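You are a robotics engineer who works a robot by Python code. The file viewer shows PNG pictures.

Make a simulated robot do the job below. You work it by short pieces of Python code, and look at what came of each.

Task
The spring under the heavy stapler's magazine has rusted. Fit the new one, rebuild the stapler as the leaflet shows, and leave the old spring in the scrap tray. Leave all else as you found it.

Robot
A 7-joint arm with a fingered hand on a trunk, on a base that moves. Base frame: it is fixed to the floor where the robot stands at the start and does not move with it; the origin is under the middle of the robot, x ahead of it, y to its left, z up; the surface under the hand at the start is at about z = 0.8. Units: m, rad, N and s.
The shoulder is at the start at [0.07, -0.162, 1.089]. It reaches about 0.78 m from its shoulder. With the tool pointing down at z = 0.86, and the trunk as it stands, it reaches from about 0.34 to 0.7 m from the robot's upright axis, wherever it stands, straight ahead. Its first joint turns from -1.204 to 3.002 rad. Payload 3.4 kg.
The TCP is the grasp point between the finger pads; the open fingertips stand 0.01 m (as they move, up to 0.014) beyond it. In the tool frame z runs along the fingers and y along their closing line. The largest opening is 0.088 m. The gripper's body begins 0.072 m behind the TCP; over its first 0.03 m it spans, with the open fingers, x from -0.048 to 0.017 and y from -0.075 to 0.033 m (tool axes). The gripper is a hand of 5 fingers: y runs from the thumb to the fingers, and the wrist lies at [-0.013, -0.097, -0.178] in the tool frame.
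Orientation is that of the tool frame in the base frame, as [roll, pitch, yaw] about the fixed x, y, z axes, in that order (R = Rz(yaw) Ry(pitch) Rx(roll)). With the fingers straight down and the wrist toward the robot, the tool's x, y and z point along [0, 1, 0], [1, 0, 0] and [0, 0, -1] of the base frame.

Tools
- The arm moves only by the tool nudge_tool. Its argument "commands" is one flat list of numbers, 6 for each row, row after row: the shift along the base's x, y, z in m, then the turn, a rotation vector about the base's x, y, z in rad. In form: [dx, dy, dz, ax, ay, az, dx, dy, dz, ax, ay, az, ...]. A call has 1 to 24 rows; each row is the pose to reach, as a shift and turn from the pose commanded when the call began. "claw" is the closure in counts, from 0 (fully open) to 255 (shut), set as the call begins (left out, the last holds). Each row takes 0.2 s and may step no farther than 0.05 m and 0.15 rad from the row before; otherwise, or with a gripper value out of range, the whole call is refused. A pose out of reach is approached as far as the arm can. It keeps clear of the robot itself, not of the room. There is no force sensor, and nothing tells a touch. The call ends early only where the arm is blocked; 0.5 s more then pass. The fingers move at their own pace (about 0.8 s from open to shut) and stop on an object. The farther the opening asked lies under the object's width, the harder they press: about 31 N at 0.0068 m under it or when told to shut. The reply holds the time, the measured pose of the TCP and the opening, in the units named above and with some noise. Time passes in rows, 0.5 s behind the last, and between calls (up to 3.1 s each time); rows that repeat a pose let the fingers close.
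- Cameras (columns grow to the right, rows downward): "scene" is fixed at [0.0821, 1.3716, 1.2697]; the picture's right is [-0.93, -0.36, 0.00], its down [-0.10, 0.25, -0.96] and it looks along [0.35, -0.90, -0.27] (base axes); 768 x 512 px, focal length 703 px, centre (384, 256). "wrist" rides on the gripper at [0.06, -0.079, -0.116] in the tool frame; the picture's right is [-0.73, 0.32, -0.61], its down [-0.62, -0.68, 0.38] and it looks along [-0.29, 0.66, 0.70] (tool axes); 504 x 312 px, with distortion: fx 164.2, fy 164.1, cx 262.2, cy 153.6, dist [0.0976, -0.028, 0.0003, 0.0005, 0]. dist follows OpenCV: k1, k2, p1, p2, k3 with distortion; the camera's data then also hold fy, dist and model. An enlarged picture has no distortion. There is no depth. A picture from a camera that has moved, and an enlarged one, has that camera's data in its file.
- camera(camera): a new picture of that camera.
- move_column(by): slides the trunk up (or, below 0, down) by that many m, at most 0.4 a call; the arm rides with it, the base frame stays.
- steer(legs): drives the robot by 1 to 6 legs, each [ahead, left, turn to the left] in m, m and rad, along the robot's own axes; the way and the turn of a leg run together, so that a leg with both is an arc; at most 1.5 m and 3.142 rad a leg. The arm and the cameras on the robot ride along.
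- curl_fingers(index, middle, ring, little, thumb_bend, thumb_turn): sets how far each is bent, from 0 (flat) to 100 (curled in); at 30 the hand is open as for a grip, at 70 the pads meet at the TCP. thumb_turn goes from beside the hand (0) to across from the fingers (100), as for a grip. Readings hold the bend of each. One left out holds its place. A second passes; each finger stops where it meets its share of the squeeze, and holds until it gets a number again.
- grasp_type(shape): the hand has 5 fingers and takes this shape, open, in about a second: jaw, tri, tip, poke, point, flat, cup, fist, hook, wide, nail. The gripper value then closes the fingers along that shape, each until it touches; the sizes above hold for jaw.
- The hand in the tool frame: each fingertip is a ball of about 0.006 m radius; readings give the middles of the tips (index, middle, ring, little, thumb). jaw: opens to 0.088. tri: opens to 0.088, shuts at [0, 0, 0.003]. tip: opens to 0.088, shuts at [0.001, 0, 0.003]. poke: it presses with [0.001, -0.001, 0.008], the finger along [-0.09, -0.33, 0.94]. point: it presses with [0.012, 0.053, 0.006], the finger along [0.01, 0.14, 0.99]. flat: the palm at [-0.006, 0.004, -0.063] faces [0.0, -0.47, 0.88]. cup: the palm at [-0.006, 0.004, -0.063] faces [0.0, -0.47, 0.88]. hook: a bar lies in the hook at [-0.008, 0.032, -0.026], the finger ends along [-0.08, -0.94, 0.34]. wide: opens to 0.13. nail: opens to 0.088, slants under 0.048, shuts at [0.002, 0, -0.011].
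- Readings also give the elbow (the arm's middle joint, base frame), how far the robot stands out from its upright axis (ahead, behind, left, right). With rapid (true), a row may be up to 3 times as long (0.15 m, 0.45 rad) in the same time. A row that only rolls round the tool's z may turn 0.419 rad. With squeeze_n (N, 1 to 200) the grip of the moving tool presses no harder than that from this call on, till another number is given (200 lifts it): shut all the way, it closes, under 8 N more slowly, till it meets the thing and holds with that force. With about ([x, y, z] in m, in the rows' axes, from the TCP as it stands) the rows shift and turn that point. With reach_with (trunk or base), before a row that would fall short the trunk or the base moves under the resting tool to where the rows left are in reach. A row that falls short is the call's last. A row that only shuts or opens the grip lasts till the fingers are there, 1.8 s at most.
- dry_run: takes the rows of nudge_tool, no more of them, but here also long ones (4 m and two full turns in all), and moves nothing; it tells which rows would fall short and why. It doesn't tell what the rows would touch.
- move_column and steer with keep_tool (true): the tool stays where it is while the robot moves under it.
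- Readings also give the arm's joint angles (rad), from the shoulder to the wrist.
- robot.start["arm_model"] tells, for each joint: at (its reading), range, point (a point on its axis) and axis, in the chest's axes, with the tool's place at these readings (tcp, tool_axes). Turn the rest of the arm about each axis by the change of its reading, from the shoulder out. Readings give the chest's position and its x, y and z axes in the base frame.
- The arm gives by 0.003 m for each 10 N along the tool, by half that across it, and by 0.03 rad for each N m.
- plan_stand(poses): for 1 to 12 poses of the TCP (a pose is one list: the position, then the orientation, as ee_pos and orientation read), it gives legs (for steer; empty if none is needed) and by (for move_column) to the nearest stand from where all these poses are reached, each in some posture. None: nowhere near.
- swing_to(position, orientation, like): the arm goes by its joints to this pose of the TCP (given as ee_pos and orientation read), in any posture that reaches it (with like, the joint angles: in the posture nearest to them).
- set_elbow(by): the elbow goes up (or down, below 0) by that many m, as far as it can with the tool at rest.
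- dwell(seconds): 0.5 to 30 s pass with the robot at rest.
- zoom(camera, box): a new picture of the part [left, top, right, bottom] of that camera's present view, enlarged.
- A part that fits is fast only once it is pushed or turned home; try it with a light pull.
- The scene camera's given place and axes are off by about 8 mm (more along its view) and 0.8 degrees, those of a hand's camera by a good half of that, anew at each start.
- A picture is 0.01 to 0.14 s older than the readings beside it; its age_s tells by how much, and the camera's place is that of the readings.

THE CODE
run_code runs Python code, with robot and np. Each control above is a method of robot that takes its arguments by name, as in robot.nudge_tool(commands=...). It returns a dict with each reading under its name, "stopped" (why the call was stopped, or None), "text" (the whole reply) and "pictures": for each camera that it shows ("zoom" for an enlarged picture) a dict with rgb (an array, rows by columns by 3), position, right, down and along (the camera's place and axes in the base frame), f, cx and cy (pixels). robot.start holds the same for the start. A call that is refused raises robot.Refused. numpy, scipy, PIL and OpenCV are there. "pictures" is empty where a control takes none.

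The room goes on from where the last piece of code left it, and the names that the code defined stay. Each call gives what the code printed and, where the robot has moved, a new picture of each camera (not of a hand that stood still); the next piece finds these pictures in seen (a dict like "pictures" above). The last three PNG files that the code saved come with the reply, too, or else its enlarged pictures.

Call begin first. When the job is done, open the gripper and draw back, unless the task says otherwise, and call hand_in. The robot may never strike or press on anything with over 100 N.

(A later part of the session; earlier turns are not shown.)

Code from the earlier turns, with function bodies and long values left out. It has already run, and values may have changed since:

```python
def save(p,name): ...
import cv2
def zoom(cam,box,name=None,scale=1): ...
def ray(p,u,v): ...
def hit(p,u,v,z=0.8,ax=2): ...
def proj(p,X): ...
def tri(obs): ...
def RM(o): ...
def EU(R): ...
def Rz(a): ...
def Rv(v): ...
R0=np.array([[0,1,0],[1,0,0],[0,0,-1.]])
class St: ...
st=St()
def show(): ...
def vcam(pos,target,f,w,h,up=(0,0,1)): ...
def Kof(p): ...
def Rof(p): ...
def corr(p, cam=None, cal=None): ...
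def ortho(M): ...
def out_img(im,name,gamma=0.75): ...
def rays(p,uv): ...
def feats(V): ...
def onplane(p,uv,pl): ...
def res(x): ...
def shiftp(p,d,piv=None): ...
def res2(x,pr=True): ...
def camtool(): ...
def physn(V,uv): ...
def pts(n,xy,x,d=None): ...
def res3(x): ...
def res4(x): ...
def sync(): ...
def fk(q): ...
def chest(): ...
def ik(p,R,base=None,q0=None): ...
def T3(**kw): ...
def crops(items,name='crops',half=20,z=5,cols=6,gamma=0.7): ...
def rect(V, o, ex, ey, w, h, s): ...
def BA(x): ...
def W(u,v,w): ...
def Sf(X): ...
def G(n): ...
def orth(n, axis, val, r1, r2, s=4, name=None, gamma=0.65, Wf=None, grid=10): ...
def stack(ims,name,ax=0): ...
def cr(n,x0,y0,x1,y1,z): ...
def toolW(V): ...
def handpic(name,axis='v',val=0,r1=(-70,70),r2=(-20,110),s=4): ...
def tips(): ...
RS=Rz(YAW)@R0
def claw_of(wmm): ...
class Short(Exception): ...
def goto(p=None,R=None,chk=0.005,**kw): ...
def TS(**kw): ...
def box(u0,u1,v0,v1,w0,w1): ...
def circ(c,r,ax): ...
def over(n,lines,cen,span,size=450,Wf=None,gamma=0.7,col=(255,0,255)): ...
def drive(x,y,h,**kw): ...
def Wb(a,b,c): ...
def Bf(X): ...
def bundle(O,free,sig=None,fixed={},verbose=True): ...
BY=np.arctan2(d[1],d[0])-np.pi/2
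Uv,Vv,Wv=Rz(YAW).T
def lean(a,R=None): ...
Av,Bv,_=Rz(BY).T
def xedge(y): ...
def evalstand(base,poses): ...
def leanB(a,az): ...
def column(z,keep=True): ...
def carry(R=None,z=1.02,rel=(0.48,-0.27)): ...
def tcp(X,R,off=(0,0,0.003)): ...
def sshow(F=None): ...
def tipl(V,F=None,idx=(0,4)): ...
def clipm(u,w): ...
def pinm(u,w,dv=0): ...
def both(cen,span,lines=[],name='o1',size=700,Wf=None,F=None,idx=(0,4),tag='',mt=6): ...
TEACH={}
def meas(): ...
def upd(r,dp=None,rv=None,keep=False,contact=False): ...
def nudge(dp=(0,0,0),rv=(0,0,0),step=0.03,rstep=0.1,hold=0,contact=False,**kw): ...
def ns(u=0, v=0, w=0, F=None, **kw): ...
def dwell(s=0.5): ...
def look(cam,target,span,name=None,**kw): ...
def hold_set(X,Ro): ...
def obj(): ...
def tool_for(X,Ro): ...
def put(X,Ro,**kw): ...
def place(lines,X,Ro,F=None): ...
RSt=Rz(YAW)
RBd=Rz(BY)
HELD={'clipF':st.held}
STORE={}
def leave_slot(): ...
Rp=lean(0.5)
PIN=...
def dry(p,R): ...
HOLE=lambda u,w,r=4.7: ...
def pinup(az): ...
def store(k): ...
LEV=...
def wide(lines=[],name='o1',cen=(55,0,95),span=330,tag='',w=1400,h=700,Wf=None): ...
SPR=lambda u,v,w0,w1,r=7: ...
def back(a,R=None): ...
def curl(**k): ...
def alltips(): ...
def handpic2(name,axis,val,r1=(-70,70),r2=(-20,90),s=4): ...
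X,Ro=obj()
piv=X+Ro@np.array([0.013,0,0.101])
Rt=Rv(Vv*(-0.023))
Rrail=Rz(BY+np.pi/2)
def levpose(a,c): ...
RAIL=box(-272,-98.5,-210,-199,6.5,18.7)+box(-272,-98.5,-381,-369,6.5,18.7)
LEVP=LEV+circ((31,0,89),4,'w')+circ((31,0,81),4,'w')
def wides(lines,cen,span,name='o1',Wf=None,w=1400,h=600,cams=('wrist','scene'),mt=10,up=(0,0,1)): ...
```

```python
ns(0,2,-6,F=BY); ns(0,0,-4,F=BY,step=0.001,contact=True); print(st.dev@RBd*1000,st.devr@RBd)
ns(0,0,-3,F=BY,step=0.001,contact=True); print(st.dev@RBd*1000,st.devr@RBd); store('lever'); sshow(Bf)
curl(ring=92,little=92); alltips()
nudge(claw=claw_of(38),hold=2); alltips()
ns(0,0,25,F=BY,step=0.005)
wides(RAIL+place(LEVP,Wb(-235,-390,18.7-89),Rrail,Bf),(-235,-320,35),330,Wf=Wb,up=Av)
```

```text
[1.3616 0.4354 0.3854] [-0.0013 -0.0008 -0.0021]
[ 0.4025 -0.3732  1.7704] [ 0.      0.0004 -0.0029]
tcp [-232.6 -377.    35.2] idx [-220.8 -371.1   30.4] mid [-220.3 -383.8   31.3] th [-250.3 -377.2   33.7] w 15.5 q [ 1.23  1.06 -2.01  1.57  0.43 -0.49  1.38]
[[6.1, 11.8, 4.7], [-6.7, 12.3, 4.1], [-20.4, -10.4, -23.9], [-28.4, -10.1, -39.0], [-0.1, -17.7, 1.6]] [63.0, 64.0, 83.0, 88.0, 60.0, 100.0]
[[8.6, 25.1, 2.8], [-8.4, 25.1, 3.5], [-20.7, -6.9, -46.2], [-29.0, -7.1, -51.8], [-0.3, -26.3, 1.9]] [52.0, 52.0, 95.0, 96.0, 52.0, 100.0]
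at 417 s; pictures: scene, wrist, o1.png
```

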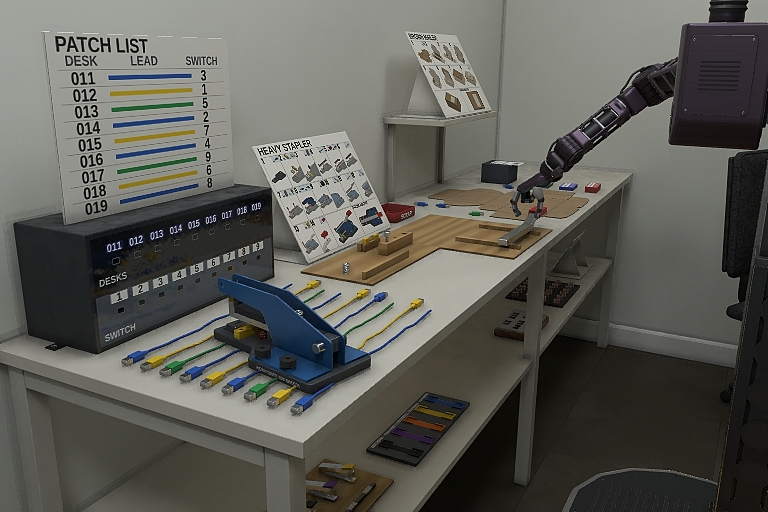

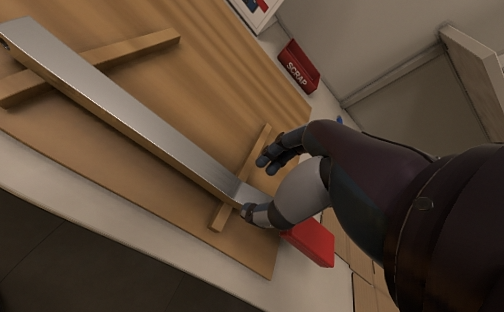

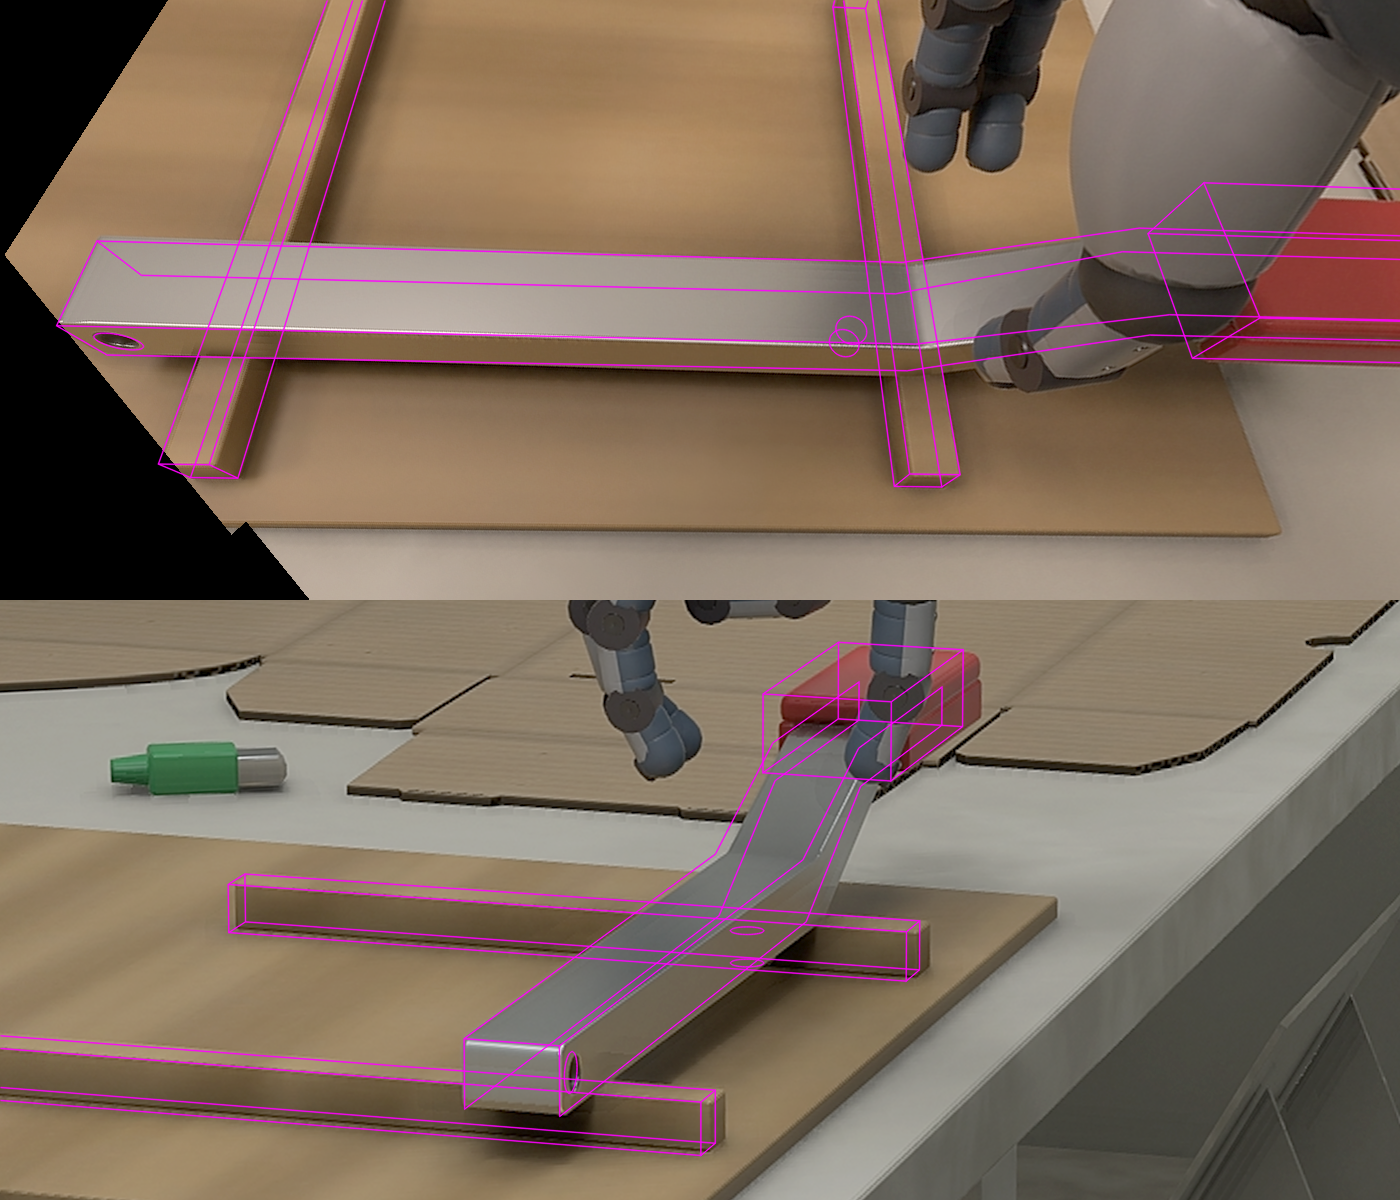

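```python
STORE['lever']['rest']=(Wb(-235.5,-391,18.7-89),Rrail)
nudge([0,0,0.1]); carry(Rz(-0.135)@R0,z=1.04,rel=(0.49,-0.22)); column(1.33)
upd(robot.grasp_type(shape='tip'),keep=True); nudge(claw=claw_of(26))
drive(0.10,0.70,-0.135); show()
goto(W(130,-75,210),RS); show()
V=look('wrist',W(80,0,60),0.33,'S5',w=1500,h=600,maxt=16,up=Vv)
print(evalstand((0.19,0.86,-0.6,1.33),[(W(-33,24,56),Rp),(W(-33,85,56),Rp),(W(-33,60,150),Rp)]))
```

```text
t 429.0 p [0.552  0.4273 1.0383] rpy [3.141, -0.003, 1.444] w 0.0264 q [ 1.658  1.072 -2.087  2.059  0.693 -0.916  1.382] base [0.0988, 0.7106, -0.133] chest z 1.3248
t 431.0 p [0.6196 0.3425 1.01  ] rpy [3.14, -0.003, 1.221] w 0.0264 q [ 1.585  0.967 -2.077  1.614  0.822 -0.764  1.333] base [0.0988, 0.7106, -0.133] chest z 1.3228
[0.36, 0.31, 0.05]
at 431 s; pictures: scene, wrist, S5.png
```

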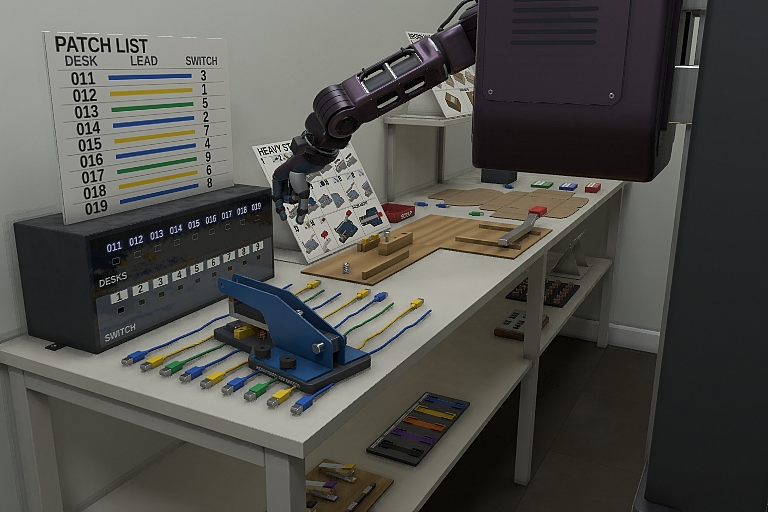

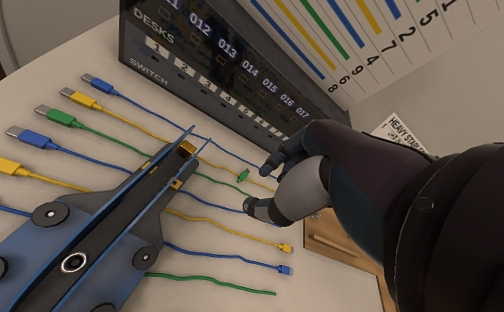

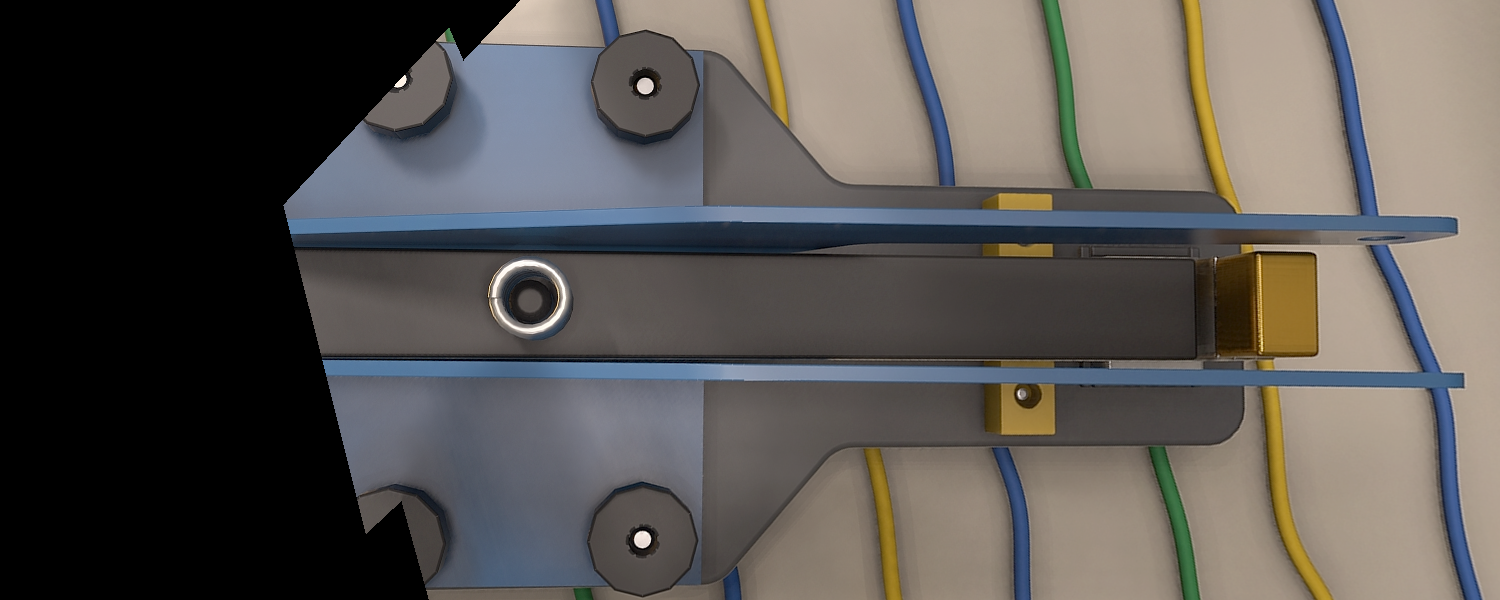

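```python
carry(Rz(-0.135)@R0,z=1.04,rel=(0.49,-0.22)); drive(0.19,0.87,-0.6); show()
goto(tcp(W(0,40,190),RS),RS); goto(tcp(W(-33,40,110),Rp),Rp); show()
goto(tcp(W(-33,27,70),Rp),Rp,step=0.01); ns(0,-2,-8); sshow()
both((-33,22,60),60,place(PIN,W(-33,0,53.6),RSt))
```

```text
t 434.7 p [0.4703 0.4119 1.0408] rpy [-3.14, -0.002, 0.966] w 0.0264 q [ 1.646  1.052 -2.077  2.047  0.693 -0.927  1.395] base [0.1881, 0.8683, -0.602] chest z 1.3273
t 437.8 p [0.506  0.5087 0.9142] rpy [3.14, 0.5, 1.22] w 0.0264 q [ 1.307  0.464 -2.194  1.864  0.312 -1.401  1.52 ] base [0.1881, 0.8684, -0.602] chest z 1.3259
tcp [-33.3  27.   64.2] idx [-14.7  25.5  61.1] mid [-36.   39.7 103.1] th [-53.7  25.6  61.6] w 26.4 q [ 1.2   0.44 -2.23  1.7   0.23 -1.29  1.56]
at 441 s; pictures: scene, wrist, o1.png
```

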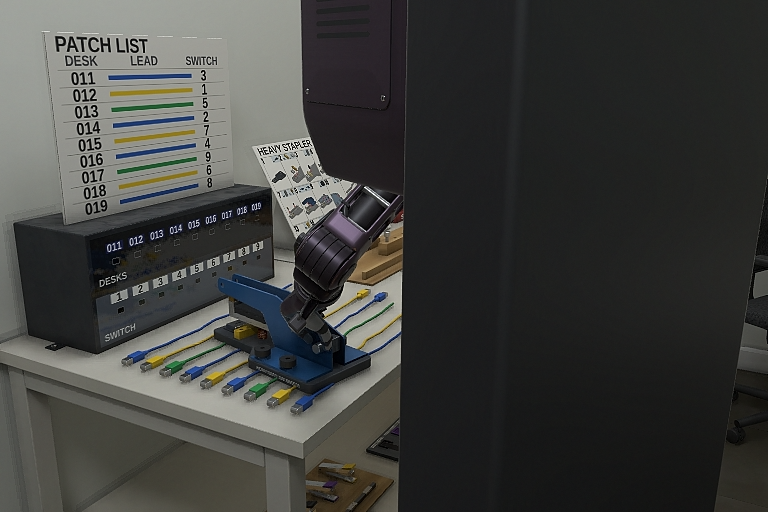

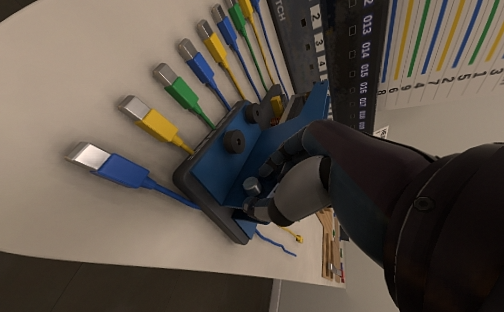

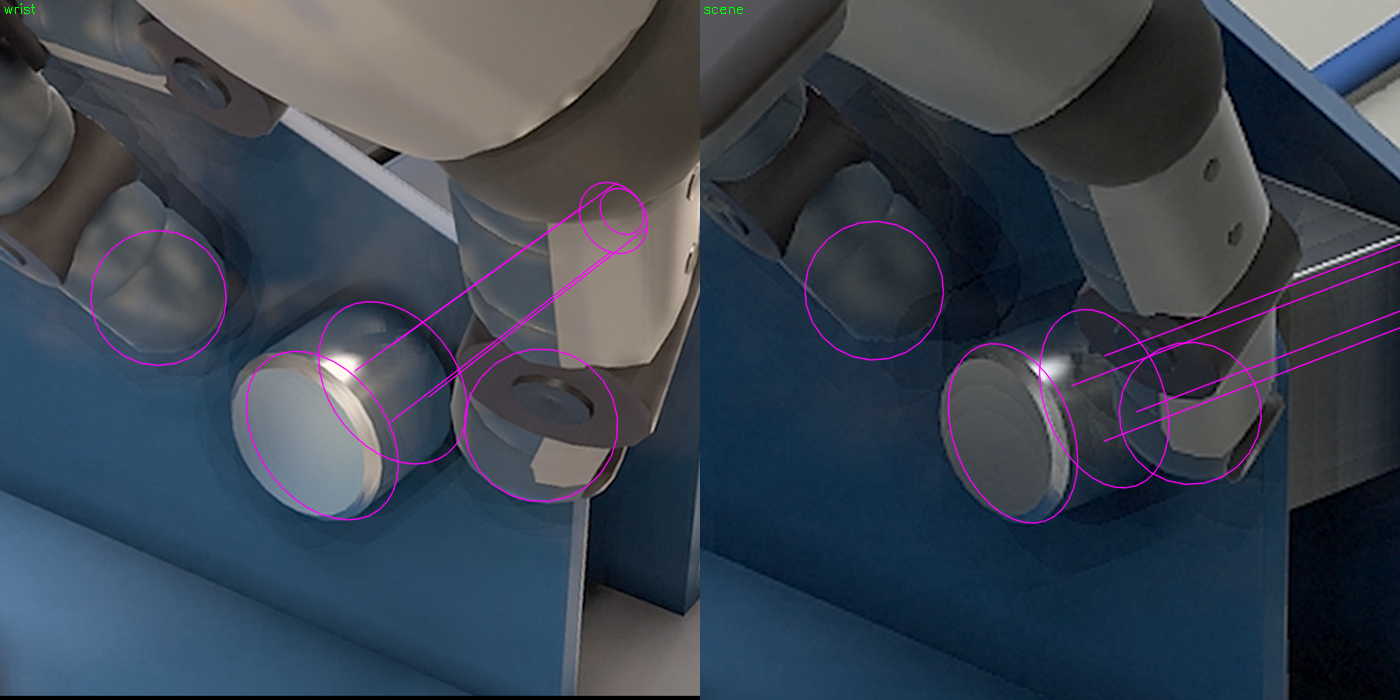

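```python
goto(tcp(W(-32.0,23.8,53.2),Rp),Rp,step=0.002); sshow()
nudge(claw=255,squeeze_n=9,hold=3); sshow()
TEACH['pinR']=(st.p.copy(),st.R.copy()); hold_set(W(-32.2,0.6,53.6),RSt)
both((-33,22,57),55,place(PIN,*obj()),tag='_pR0')
for i in range(4):
    ns(0,3,0,step=0.001,contact=True); print(st.dev@RSt*1000,st.w)
both((-33,30,57),60,place(PIN,*obj()),name='o2')
```

```text
tcp [-32.2  25.1  55.6] idx [-13.6  23.6  52.5] mid [-34.9  37.8  94.5] th [-52.6  23.7  53. ] w 26.4 q [ 1.18  0.44 -2.22  1.66  0.22 -1.27  1.56]
tcp [-32.2  25.1  55.6] idx [-22.9  24.5  52.9] mid [-35.6  40.9 100.1] th [-44.8  24.2  53.8] w 10.9 q [ 1.18  0.43 -2.22  1.65  0.23 -1.27  1.55]
[ 0.432  -0.1774 -0.009 ] 0.0109
[ 1.2775  0.2527 -0.3934] 0.0109
[ 0.2721 -1.8072 -0.3137] 0.0108
[ 0.1595 -3.5916 -0.3338] 0.0109
at 447 s; pictures: scene, wrist, o1.png, o2.png
```

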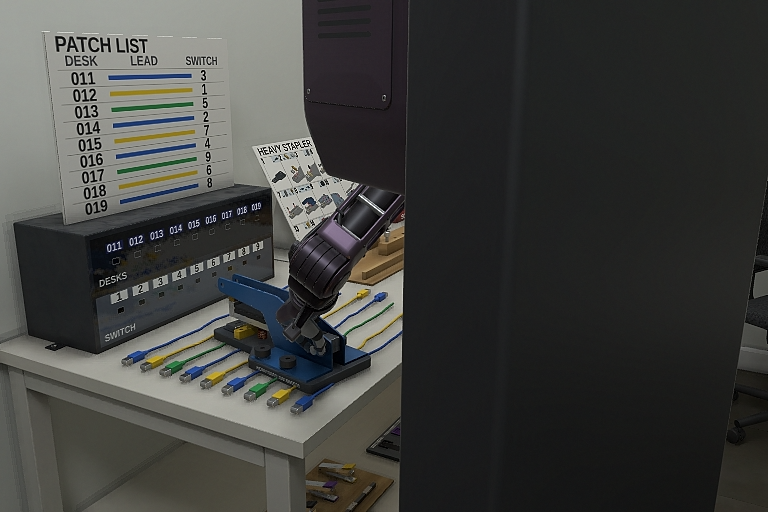

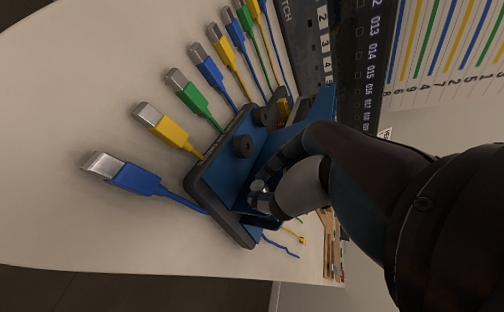

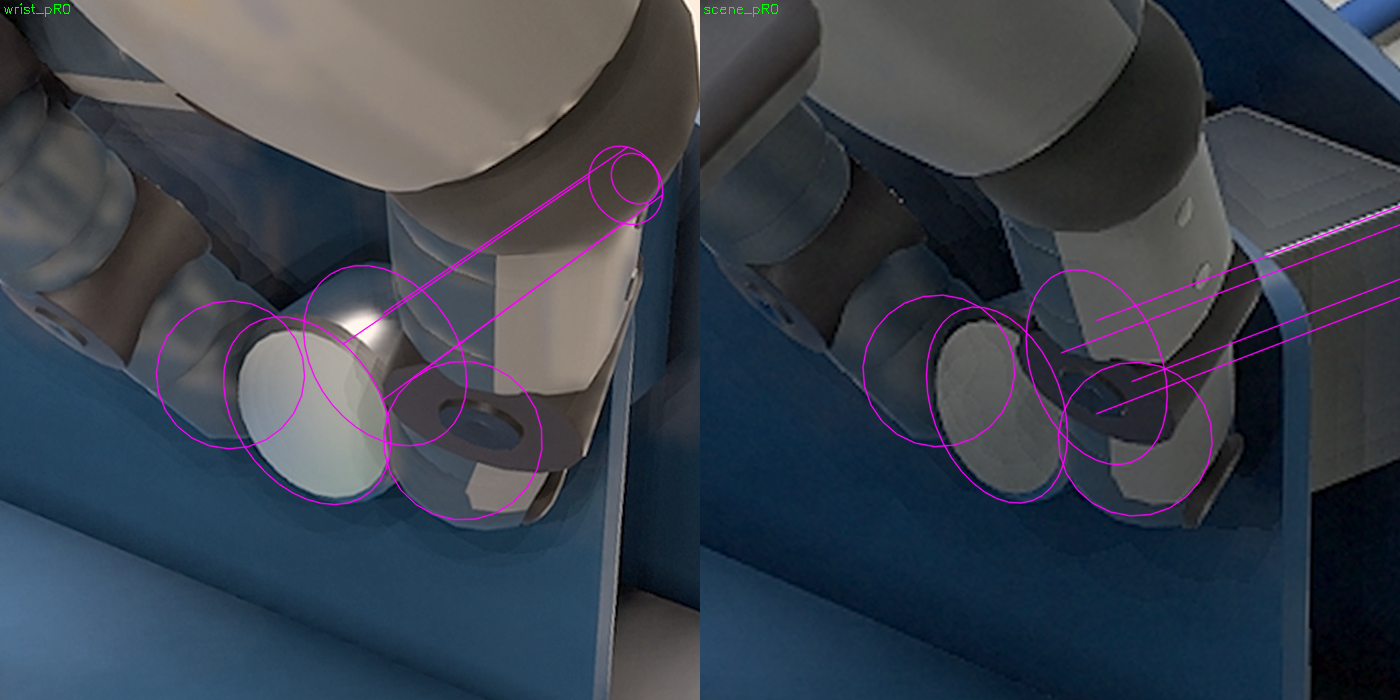

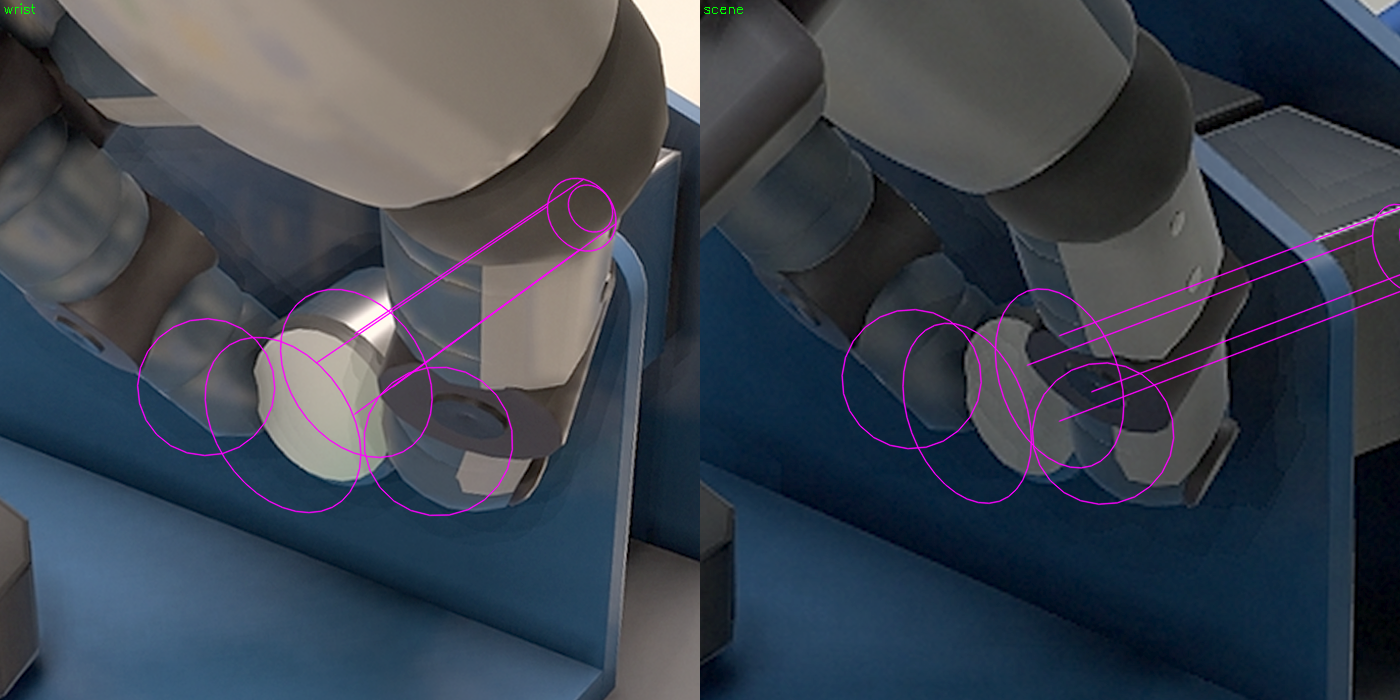

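```python
ns(0,-7.5,0,step=0.0015,contact=True); print(st.dev@RSt*1000,st.w); sshow()
ns(1.0,0,0,contact=True); sshow()
HOLE=lambda u,w,r=4.6: circ((u,15.5,w),r,'v')
both((-33,26,57),55,place(PIN,*obj())+HOLE(-33,53.8),idx=None)
for i in range(3):
    ns(0,1.7,0,step=0.001,contact=True); print(st.dev@RSt*1000,st.w)
```

```text
[0.7375 0.096  1.4364] 0.0108
tcp [-32.2  29.6  55.6] idx [-21.5  28.1  52.4] mid [-34.8  46.8 101.7] th [-44.7  30.3  53. ] w 10.8 q [ 1.19  0.42 -2.23  1.66  0.23 -1.28  1.56]
tcp [-31.2  29.6  55.6] idx [-20.5  28.1  52.4] mid [-33.8  46.8 101.7] th [-43.7  30.3  53. ] w 10.8 q [ 1.19  0.42 -2.23  1.66  0.23 -1.27  1.56]
[-0.6592 -1.0818 -0.1796] 0.0106
[ 0.8705 -1.3603 -0.7376] 0.0105
[ 0.8427 -2.2222 -0.4238] 0.0105
at 453 s; pictures: scene, wrist, o1.png
```

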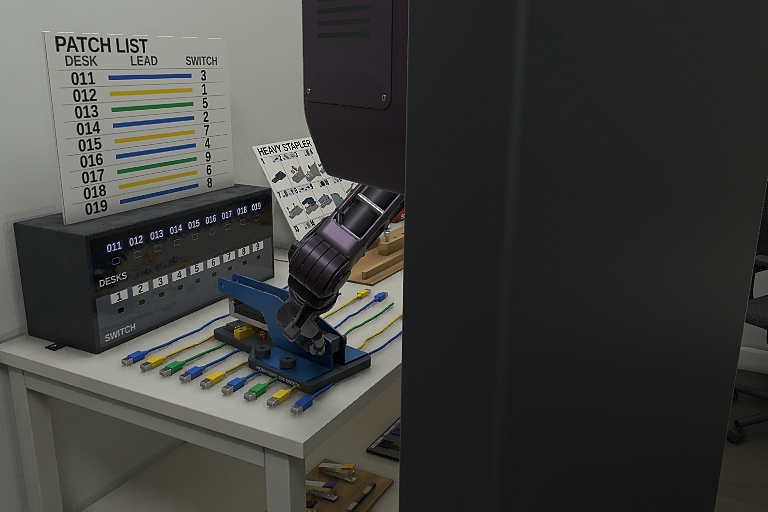

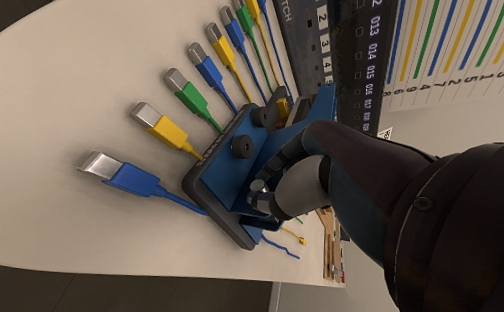

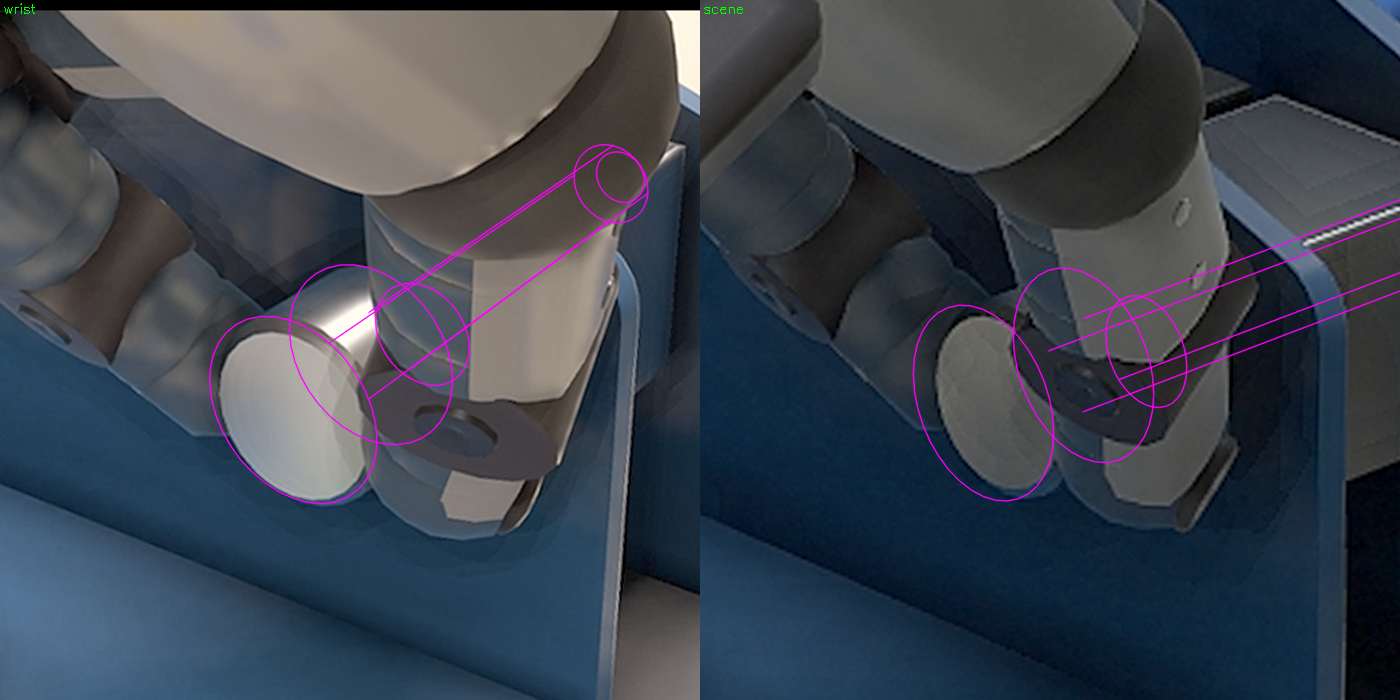

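```python
ns(0,-5.1,0,step=0.0015,contact=True)
cur=np.zeros(2); ok=False
for du,dw in ((0,0.9),(0,-0.9),(0.9,0),(0.9,0.9),(-1,0.9)):
    ns(du-cur[0],0,dw-cur[1],contact=True,step=0.001); cur=np.array([du,dw])
    ns(0,4.5,0,step=0.001,contact=True); d1=st.dev@RSt*1000
    ns(0,1.2,0,step=0.001,contact=True); d=st.dev@RSt*1000; print(du,dw,d1,d,st.w)
    if d[1]+d1[1]>-1.8: ok=True; break
    ns(0,-5.7,0,step=0.0015,contact=True)
print(ok); sshow()
both((-33,30,57),55,place(PIN,*obj()),idx=None)
```

```text
0 0.9 [ 0.381  -2.2517  0.6348] [ 0.7096 -3.4225 -0.2126] 0.011
0 -0.9 [-0.2129 -0.8609 -0.2368] [-0.8876 -1.3936  0.3638] 0.0103
0.9 0 [ 0.0939 -3.4     0.0339] [ 0.0935 -1.7275 -0.4501] 0.0105
0.9 0.9 [ 0.9436 -1.8396 -0.4879] [ 0.8352 -2.8347 -0.5119] 0.0108
-1 0.9 [ 0.5243 -2.1484  0.506 ] [ 0.8804 -2.9244  0.4754] 0.0105
False
tcp [-32.2  29.6  56.5] idx [-21.8  28.5  54.1] mid [-34.8  46.9 103.4] th [-44.6  29.4  53.5] w 10.0 q [ 1.19  0.42 -2.23  1.66  0.23 -1.27  1.56]
at 475 s; pictures: scene, wrist, o1.png
```

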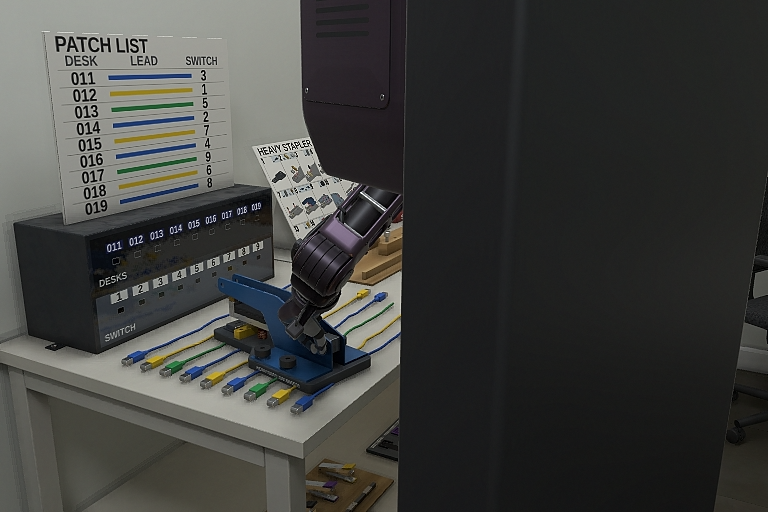

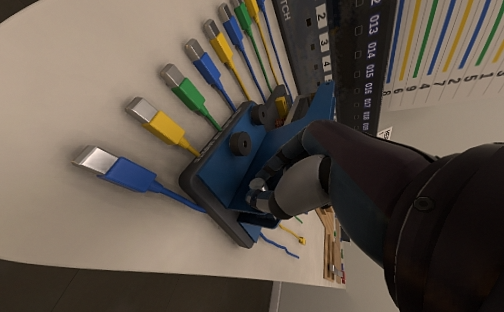

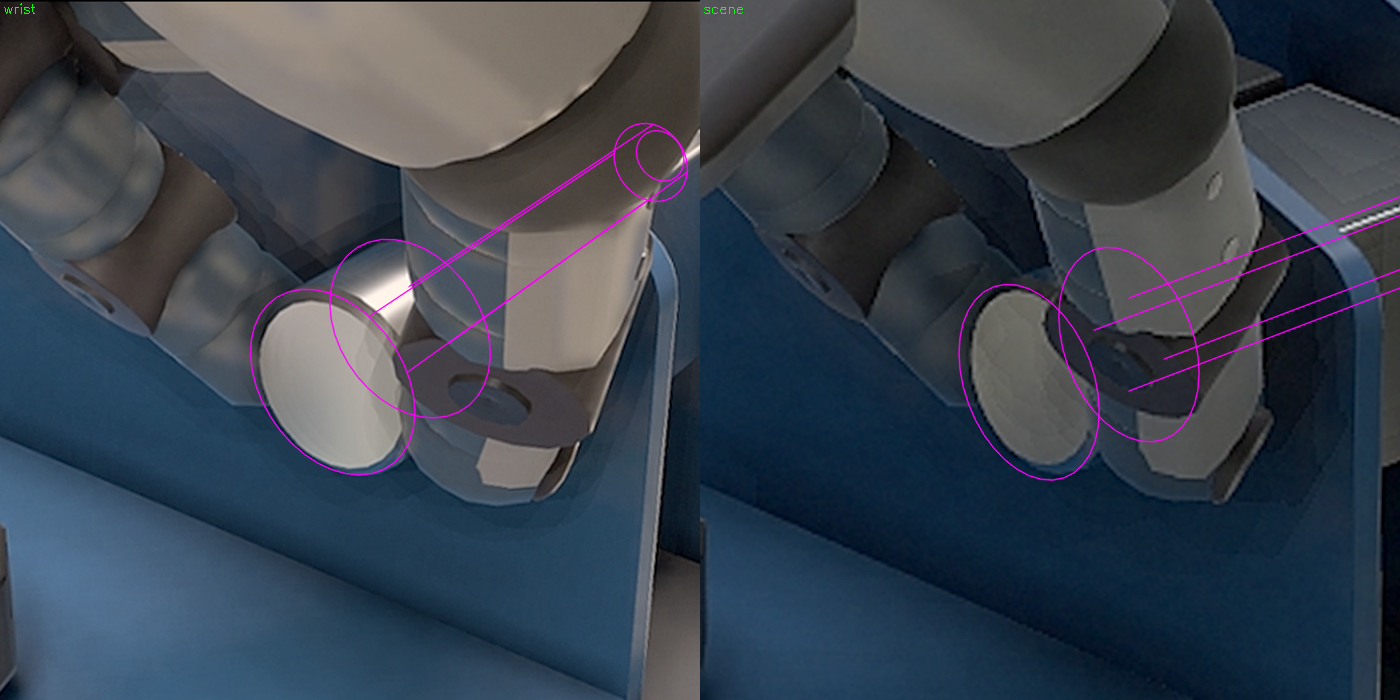

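```python
ns(0.7,0,-2.3,contact=True,step=0.001)
for i in range(5):
    ns(0,2,0,step=0.001,contact=True); d=st.dev@RSt*1000; print(d,st.w)
    if d[1]<-2.4: break
sshow()
both((-33,33,57),55,place(PIN,*obj()),idx=None)
```

```text
[-0.5431 -0.043   0.3438] 0.0108
[ 0.3033 -1.1538  0.8471] 0.011
[0.3234 0.3265 0.587 ] 0.0109
[-0.2819 -1.4632  0.7262] 0.0109
[ 0.1677 -0.4971  0.7338] 0.0109
tcp [-31.5  39.6  54.2] idx [-21.1  38.5  51.8] mid [-34.1  56.9 101.1] th [-44.8  38.4  52.3] w 10.9 q [ 1.18  0.4  -2.22  1.64  0.24 -1.29  1.55]
at 480 s; pictures: scene, wrist, o1.png
```

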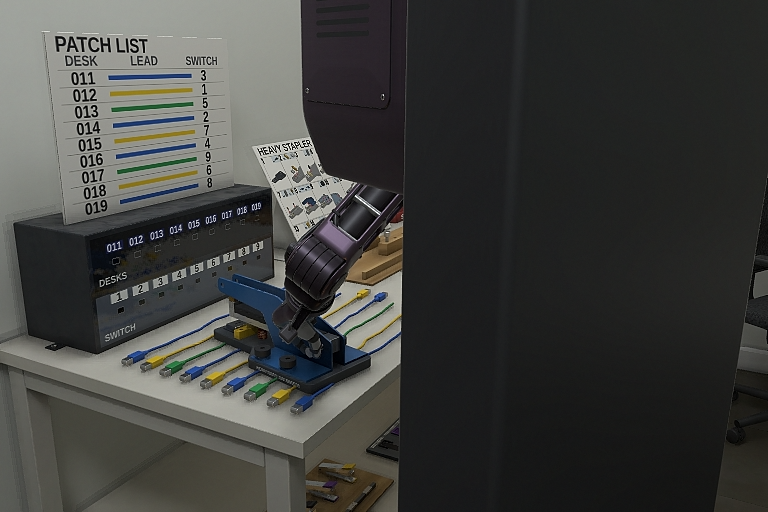

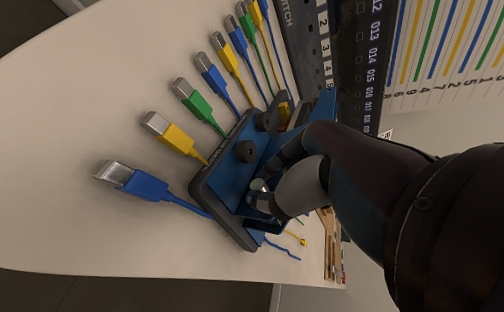

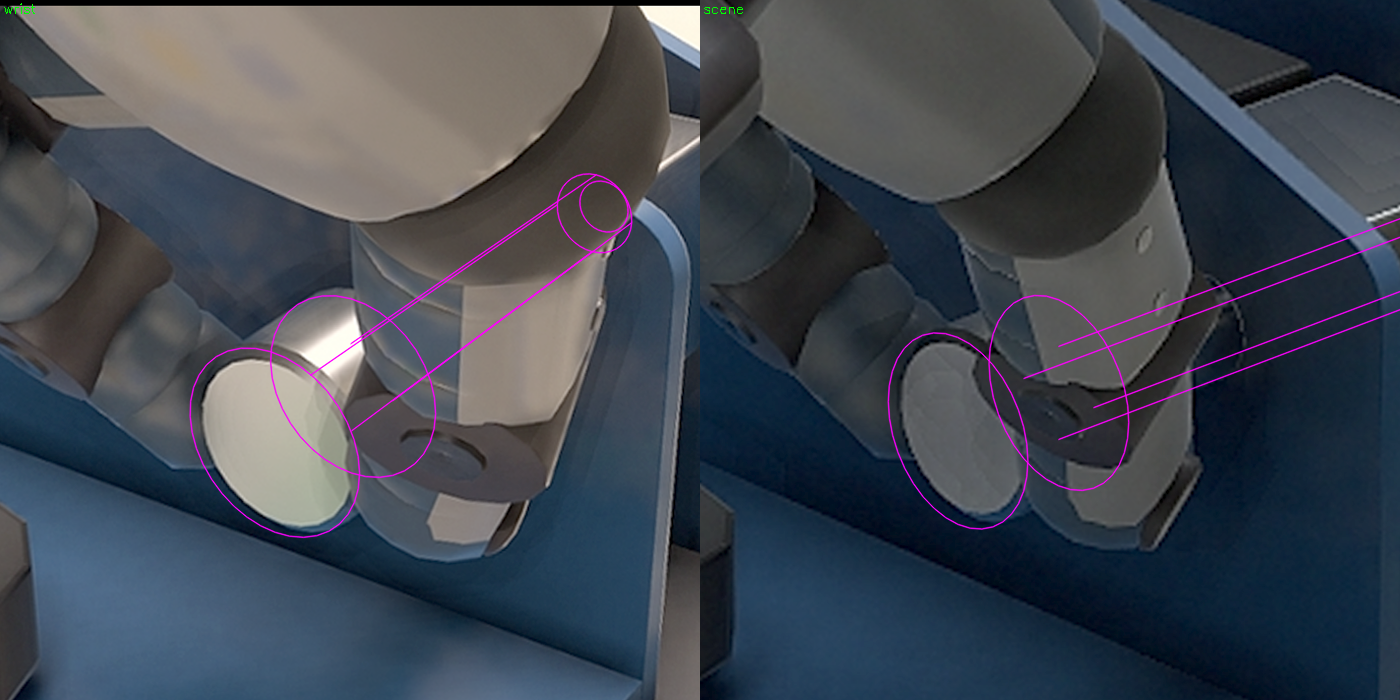

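```python
ns(0,0,0.5,contact=True)
for i in range(12):
    ns(0,3,0,step=0.001,contact=True); d=st.dev@RSt*1000; print(round(Sf(obj()[0])[1],1),d,st.w)
    if d[1]<-2.0: break
sshow()
both((-33,45,55),80,place(PIN,*obj())+HOLE(-33,53.8),idx=None,tag='_pRout')
```

```text
18.1 [ 0.1082 -1.3619  0.1498] 0.0109
21.1 [ 1.2213 -0.2825 -0.7649] 0.0109
24.1 [ 1.0315 -0.4013 -0.3809] 0.0107
27.1 [ 0.1635 -1.3912 -0.7112] 0.0105
30.1 [ 0.5309 -0.5546  1.4766] 0.011
33.1 [ 0.0295 -0.8861 -0.3887] 0.011
36.1 [ 1.0625 -1.2126  0.2178] 0.0108
39.1 [ 0.507  -2.9038 -0.4125] 0.0108
tcp [-31.5  63.6  54.7] idx [-21.1  62.5  52.3] mid [-34.1  80.9 101.6] th [-45.3  60.5  53.7] w 10.8 q [ 1.15  0.35 -2.19  1.63  0.26 -1.34  1.55]
at 488 s; pictures: scene, wrist, o1.png
```

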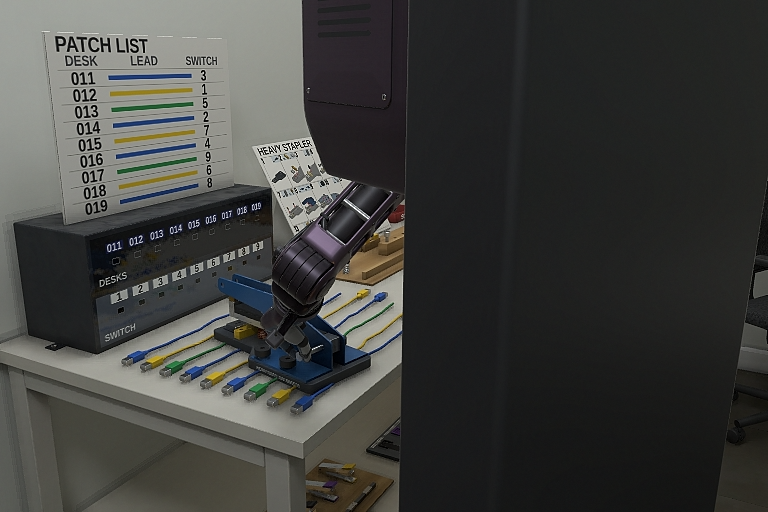

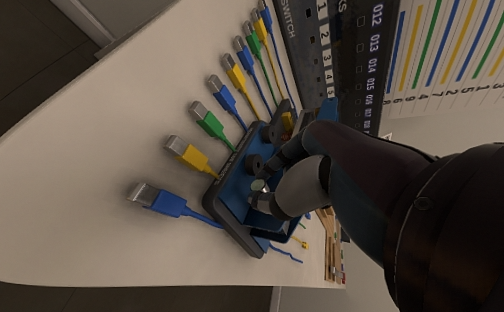

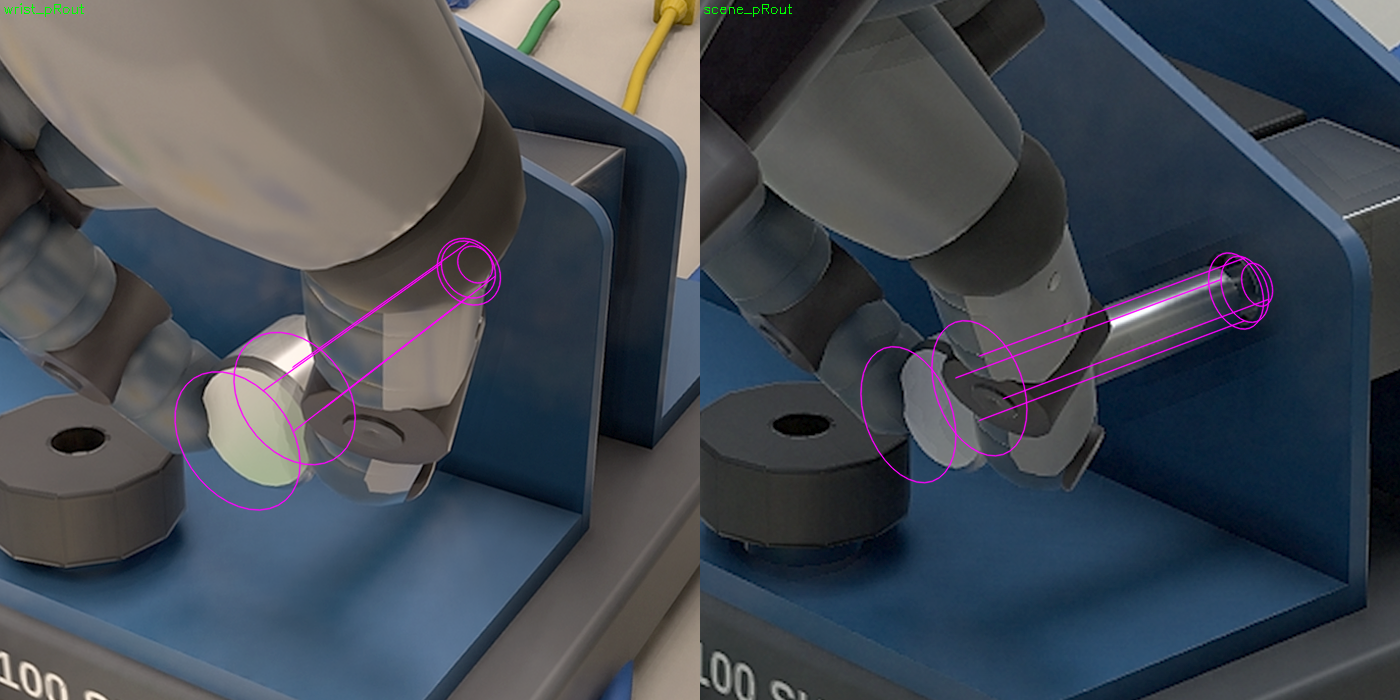

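```python
ns(0,-6.5,0,step=0.0015,contact=True); ns(0,0,2.0,contact=True,step=0.001)
for i in range(6):
    ns(0,2,0,step=0.001,contact=True); d=st.dev@RSt*1000; print(round(Sf(obj()[0])[1],1),d,st.w)
    if d[1]<-2.0: break
sshow()
both((-33,45,55),80,place(PIN,*obj())+HOLE(-33,53.8),idx=None,tag='_pRout')
```

```text
34.6 [ 0.7487 -0.3637  0.9446] 0.0106
36.6 [ 0.5647 -1.2508  0.291 ] 0.0106
38.6 [ 0.4065 -2.1118 -0.3288] 0.0106
tcp [-31.5  63.1  56.7] idx [-21.1  62.   54.3] mid [-34.1  80.4 103.6] th [-44.2  62.6  55.1] w 10.6 q [ 1.17  0.34 -2.2   1.64  0.26 -1.34  1.56]
at 492 s; pictures: scene, wrist, o1.png
```

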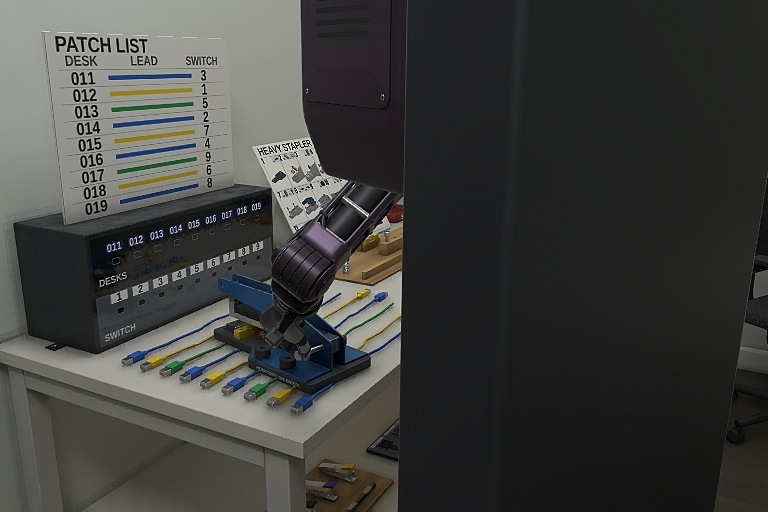

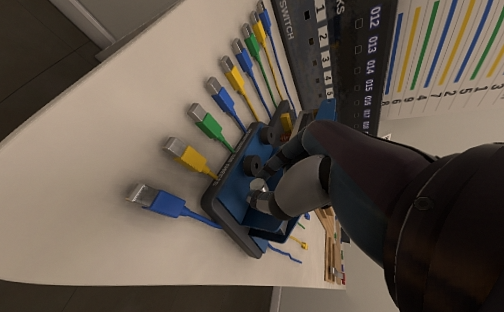

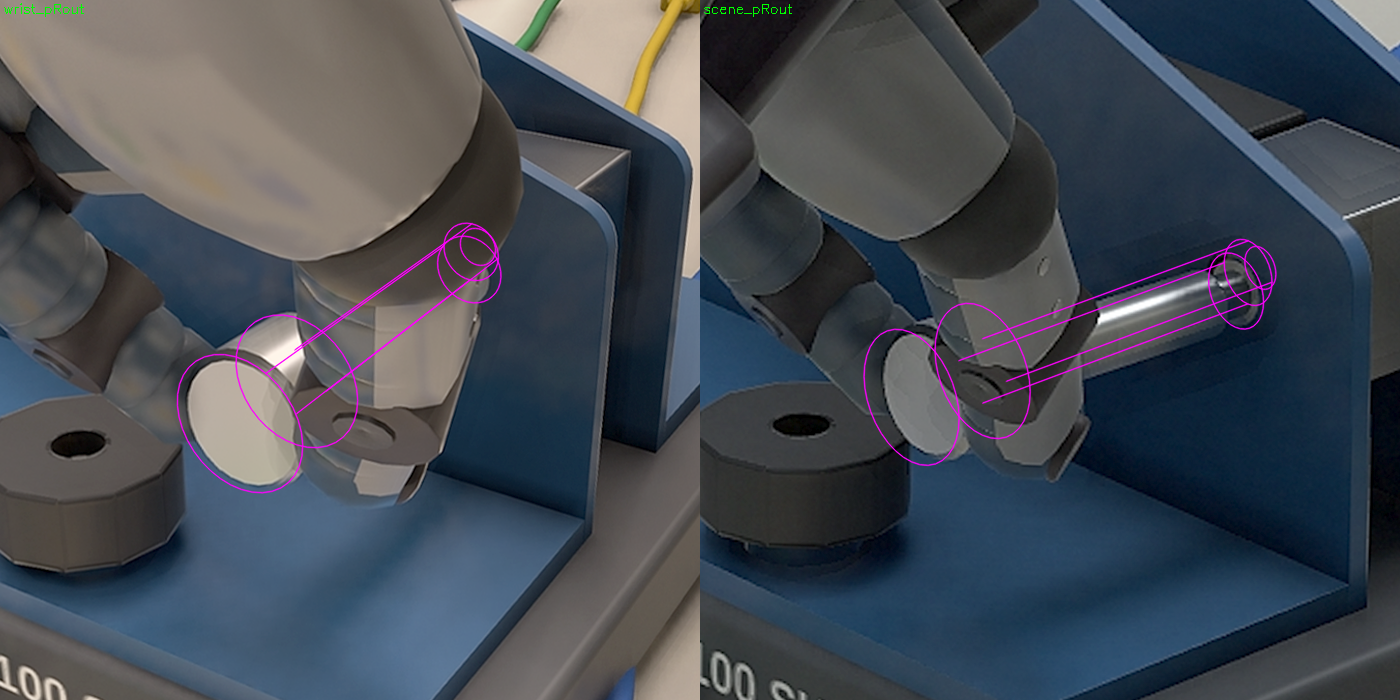

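```python
ns(0,0,-0.7,contact=True)
for i in range(8):
    ns(0,2,0,step=0.001,contact=True); d=st.dev@RSt*1000; print(round(Sf(obj()[0])[1],1),d,st.w)
    if d[1]<-2.8: break
sshow()
both((-33,45,55),80,place(PIN,*obj())+HOLE(-33,53.8),idx=None,tag='_pRout')
```

```text
40.6 [ 0.4204 -0.8995  0.4859] 0.0106
42.6 [ 0.3095 -2.0083  0.1606] 0.0106
44.6 [ 0.2442 -1.9204  0.5835] 0.0106
46.6 [-0.086  -0.5812 -1.2105] 0.0106
48.6 [ 0.6947 -1.4834  0.638 ] 0.0107
50.6 [ 0.679  -1.0789 -0.1264] 0.0107
52.6 [-0.2111 -0.7398  0.5599] 0.0106
54.6 [-0.0782 -0.6021 -0.4806] 0.0106
tcp [-31.5  79.1  56. ] idx [-21.1  78.   53.6] mid [-34.1  96.4 102.9] th [-44.3  78.2  54.2] w 10.6 q [ 1.15  0.31 -2.19  1.63  0.27 -1.37  1.55]
at 499 s; pictures: scene, wrist, o1.png
```

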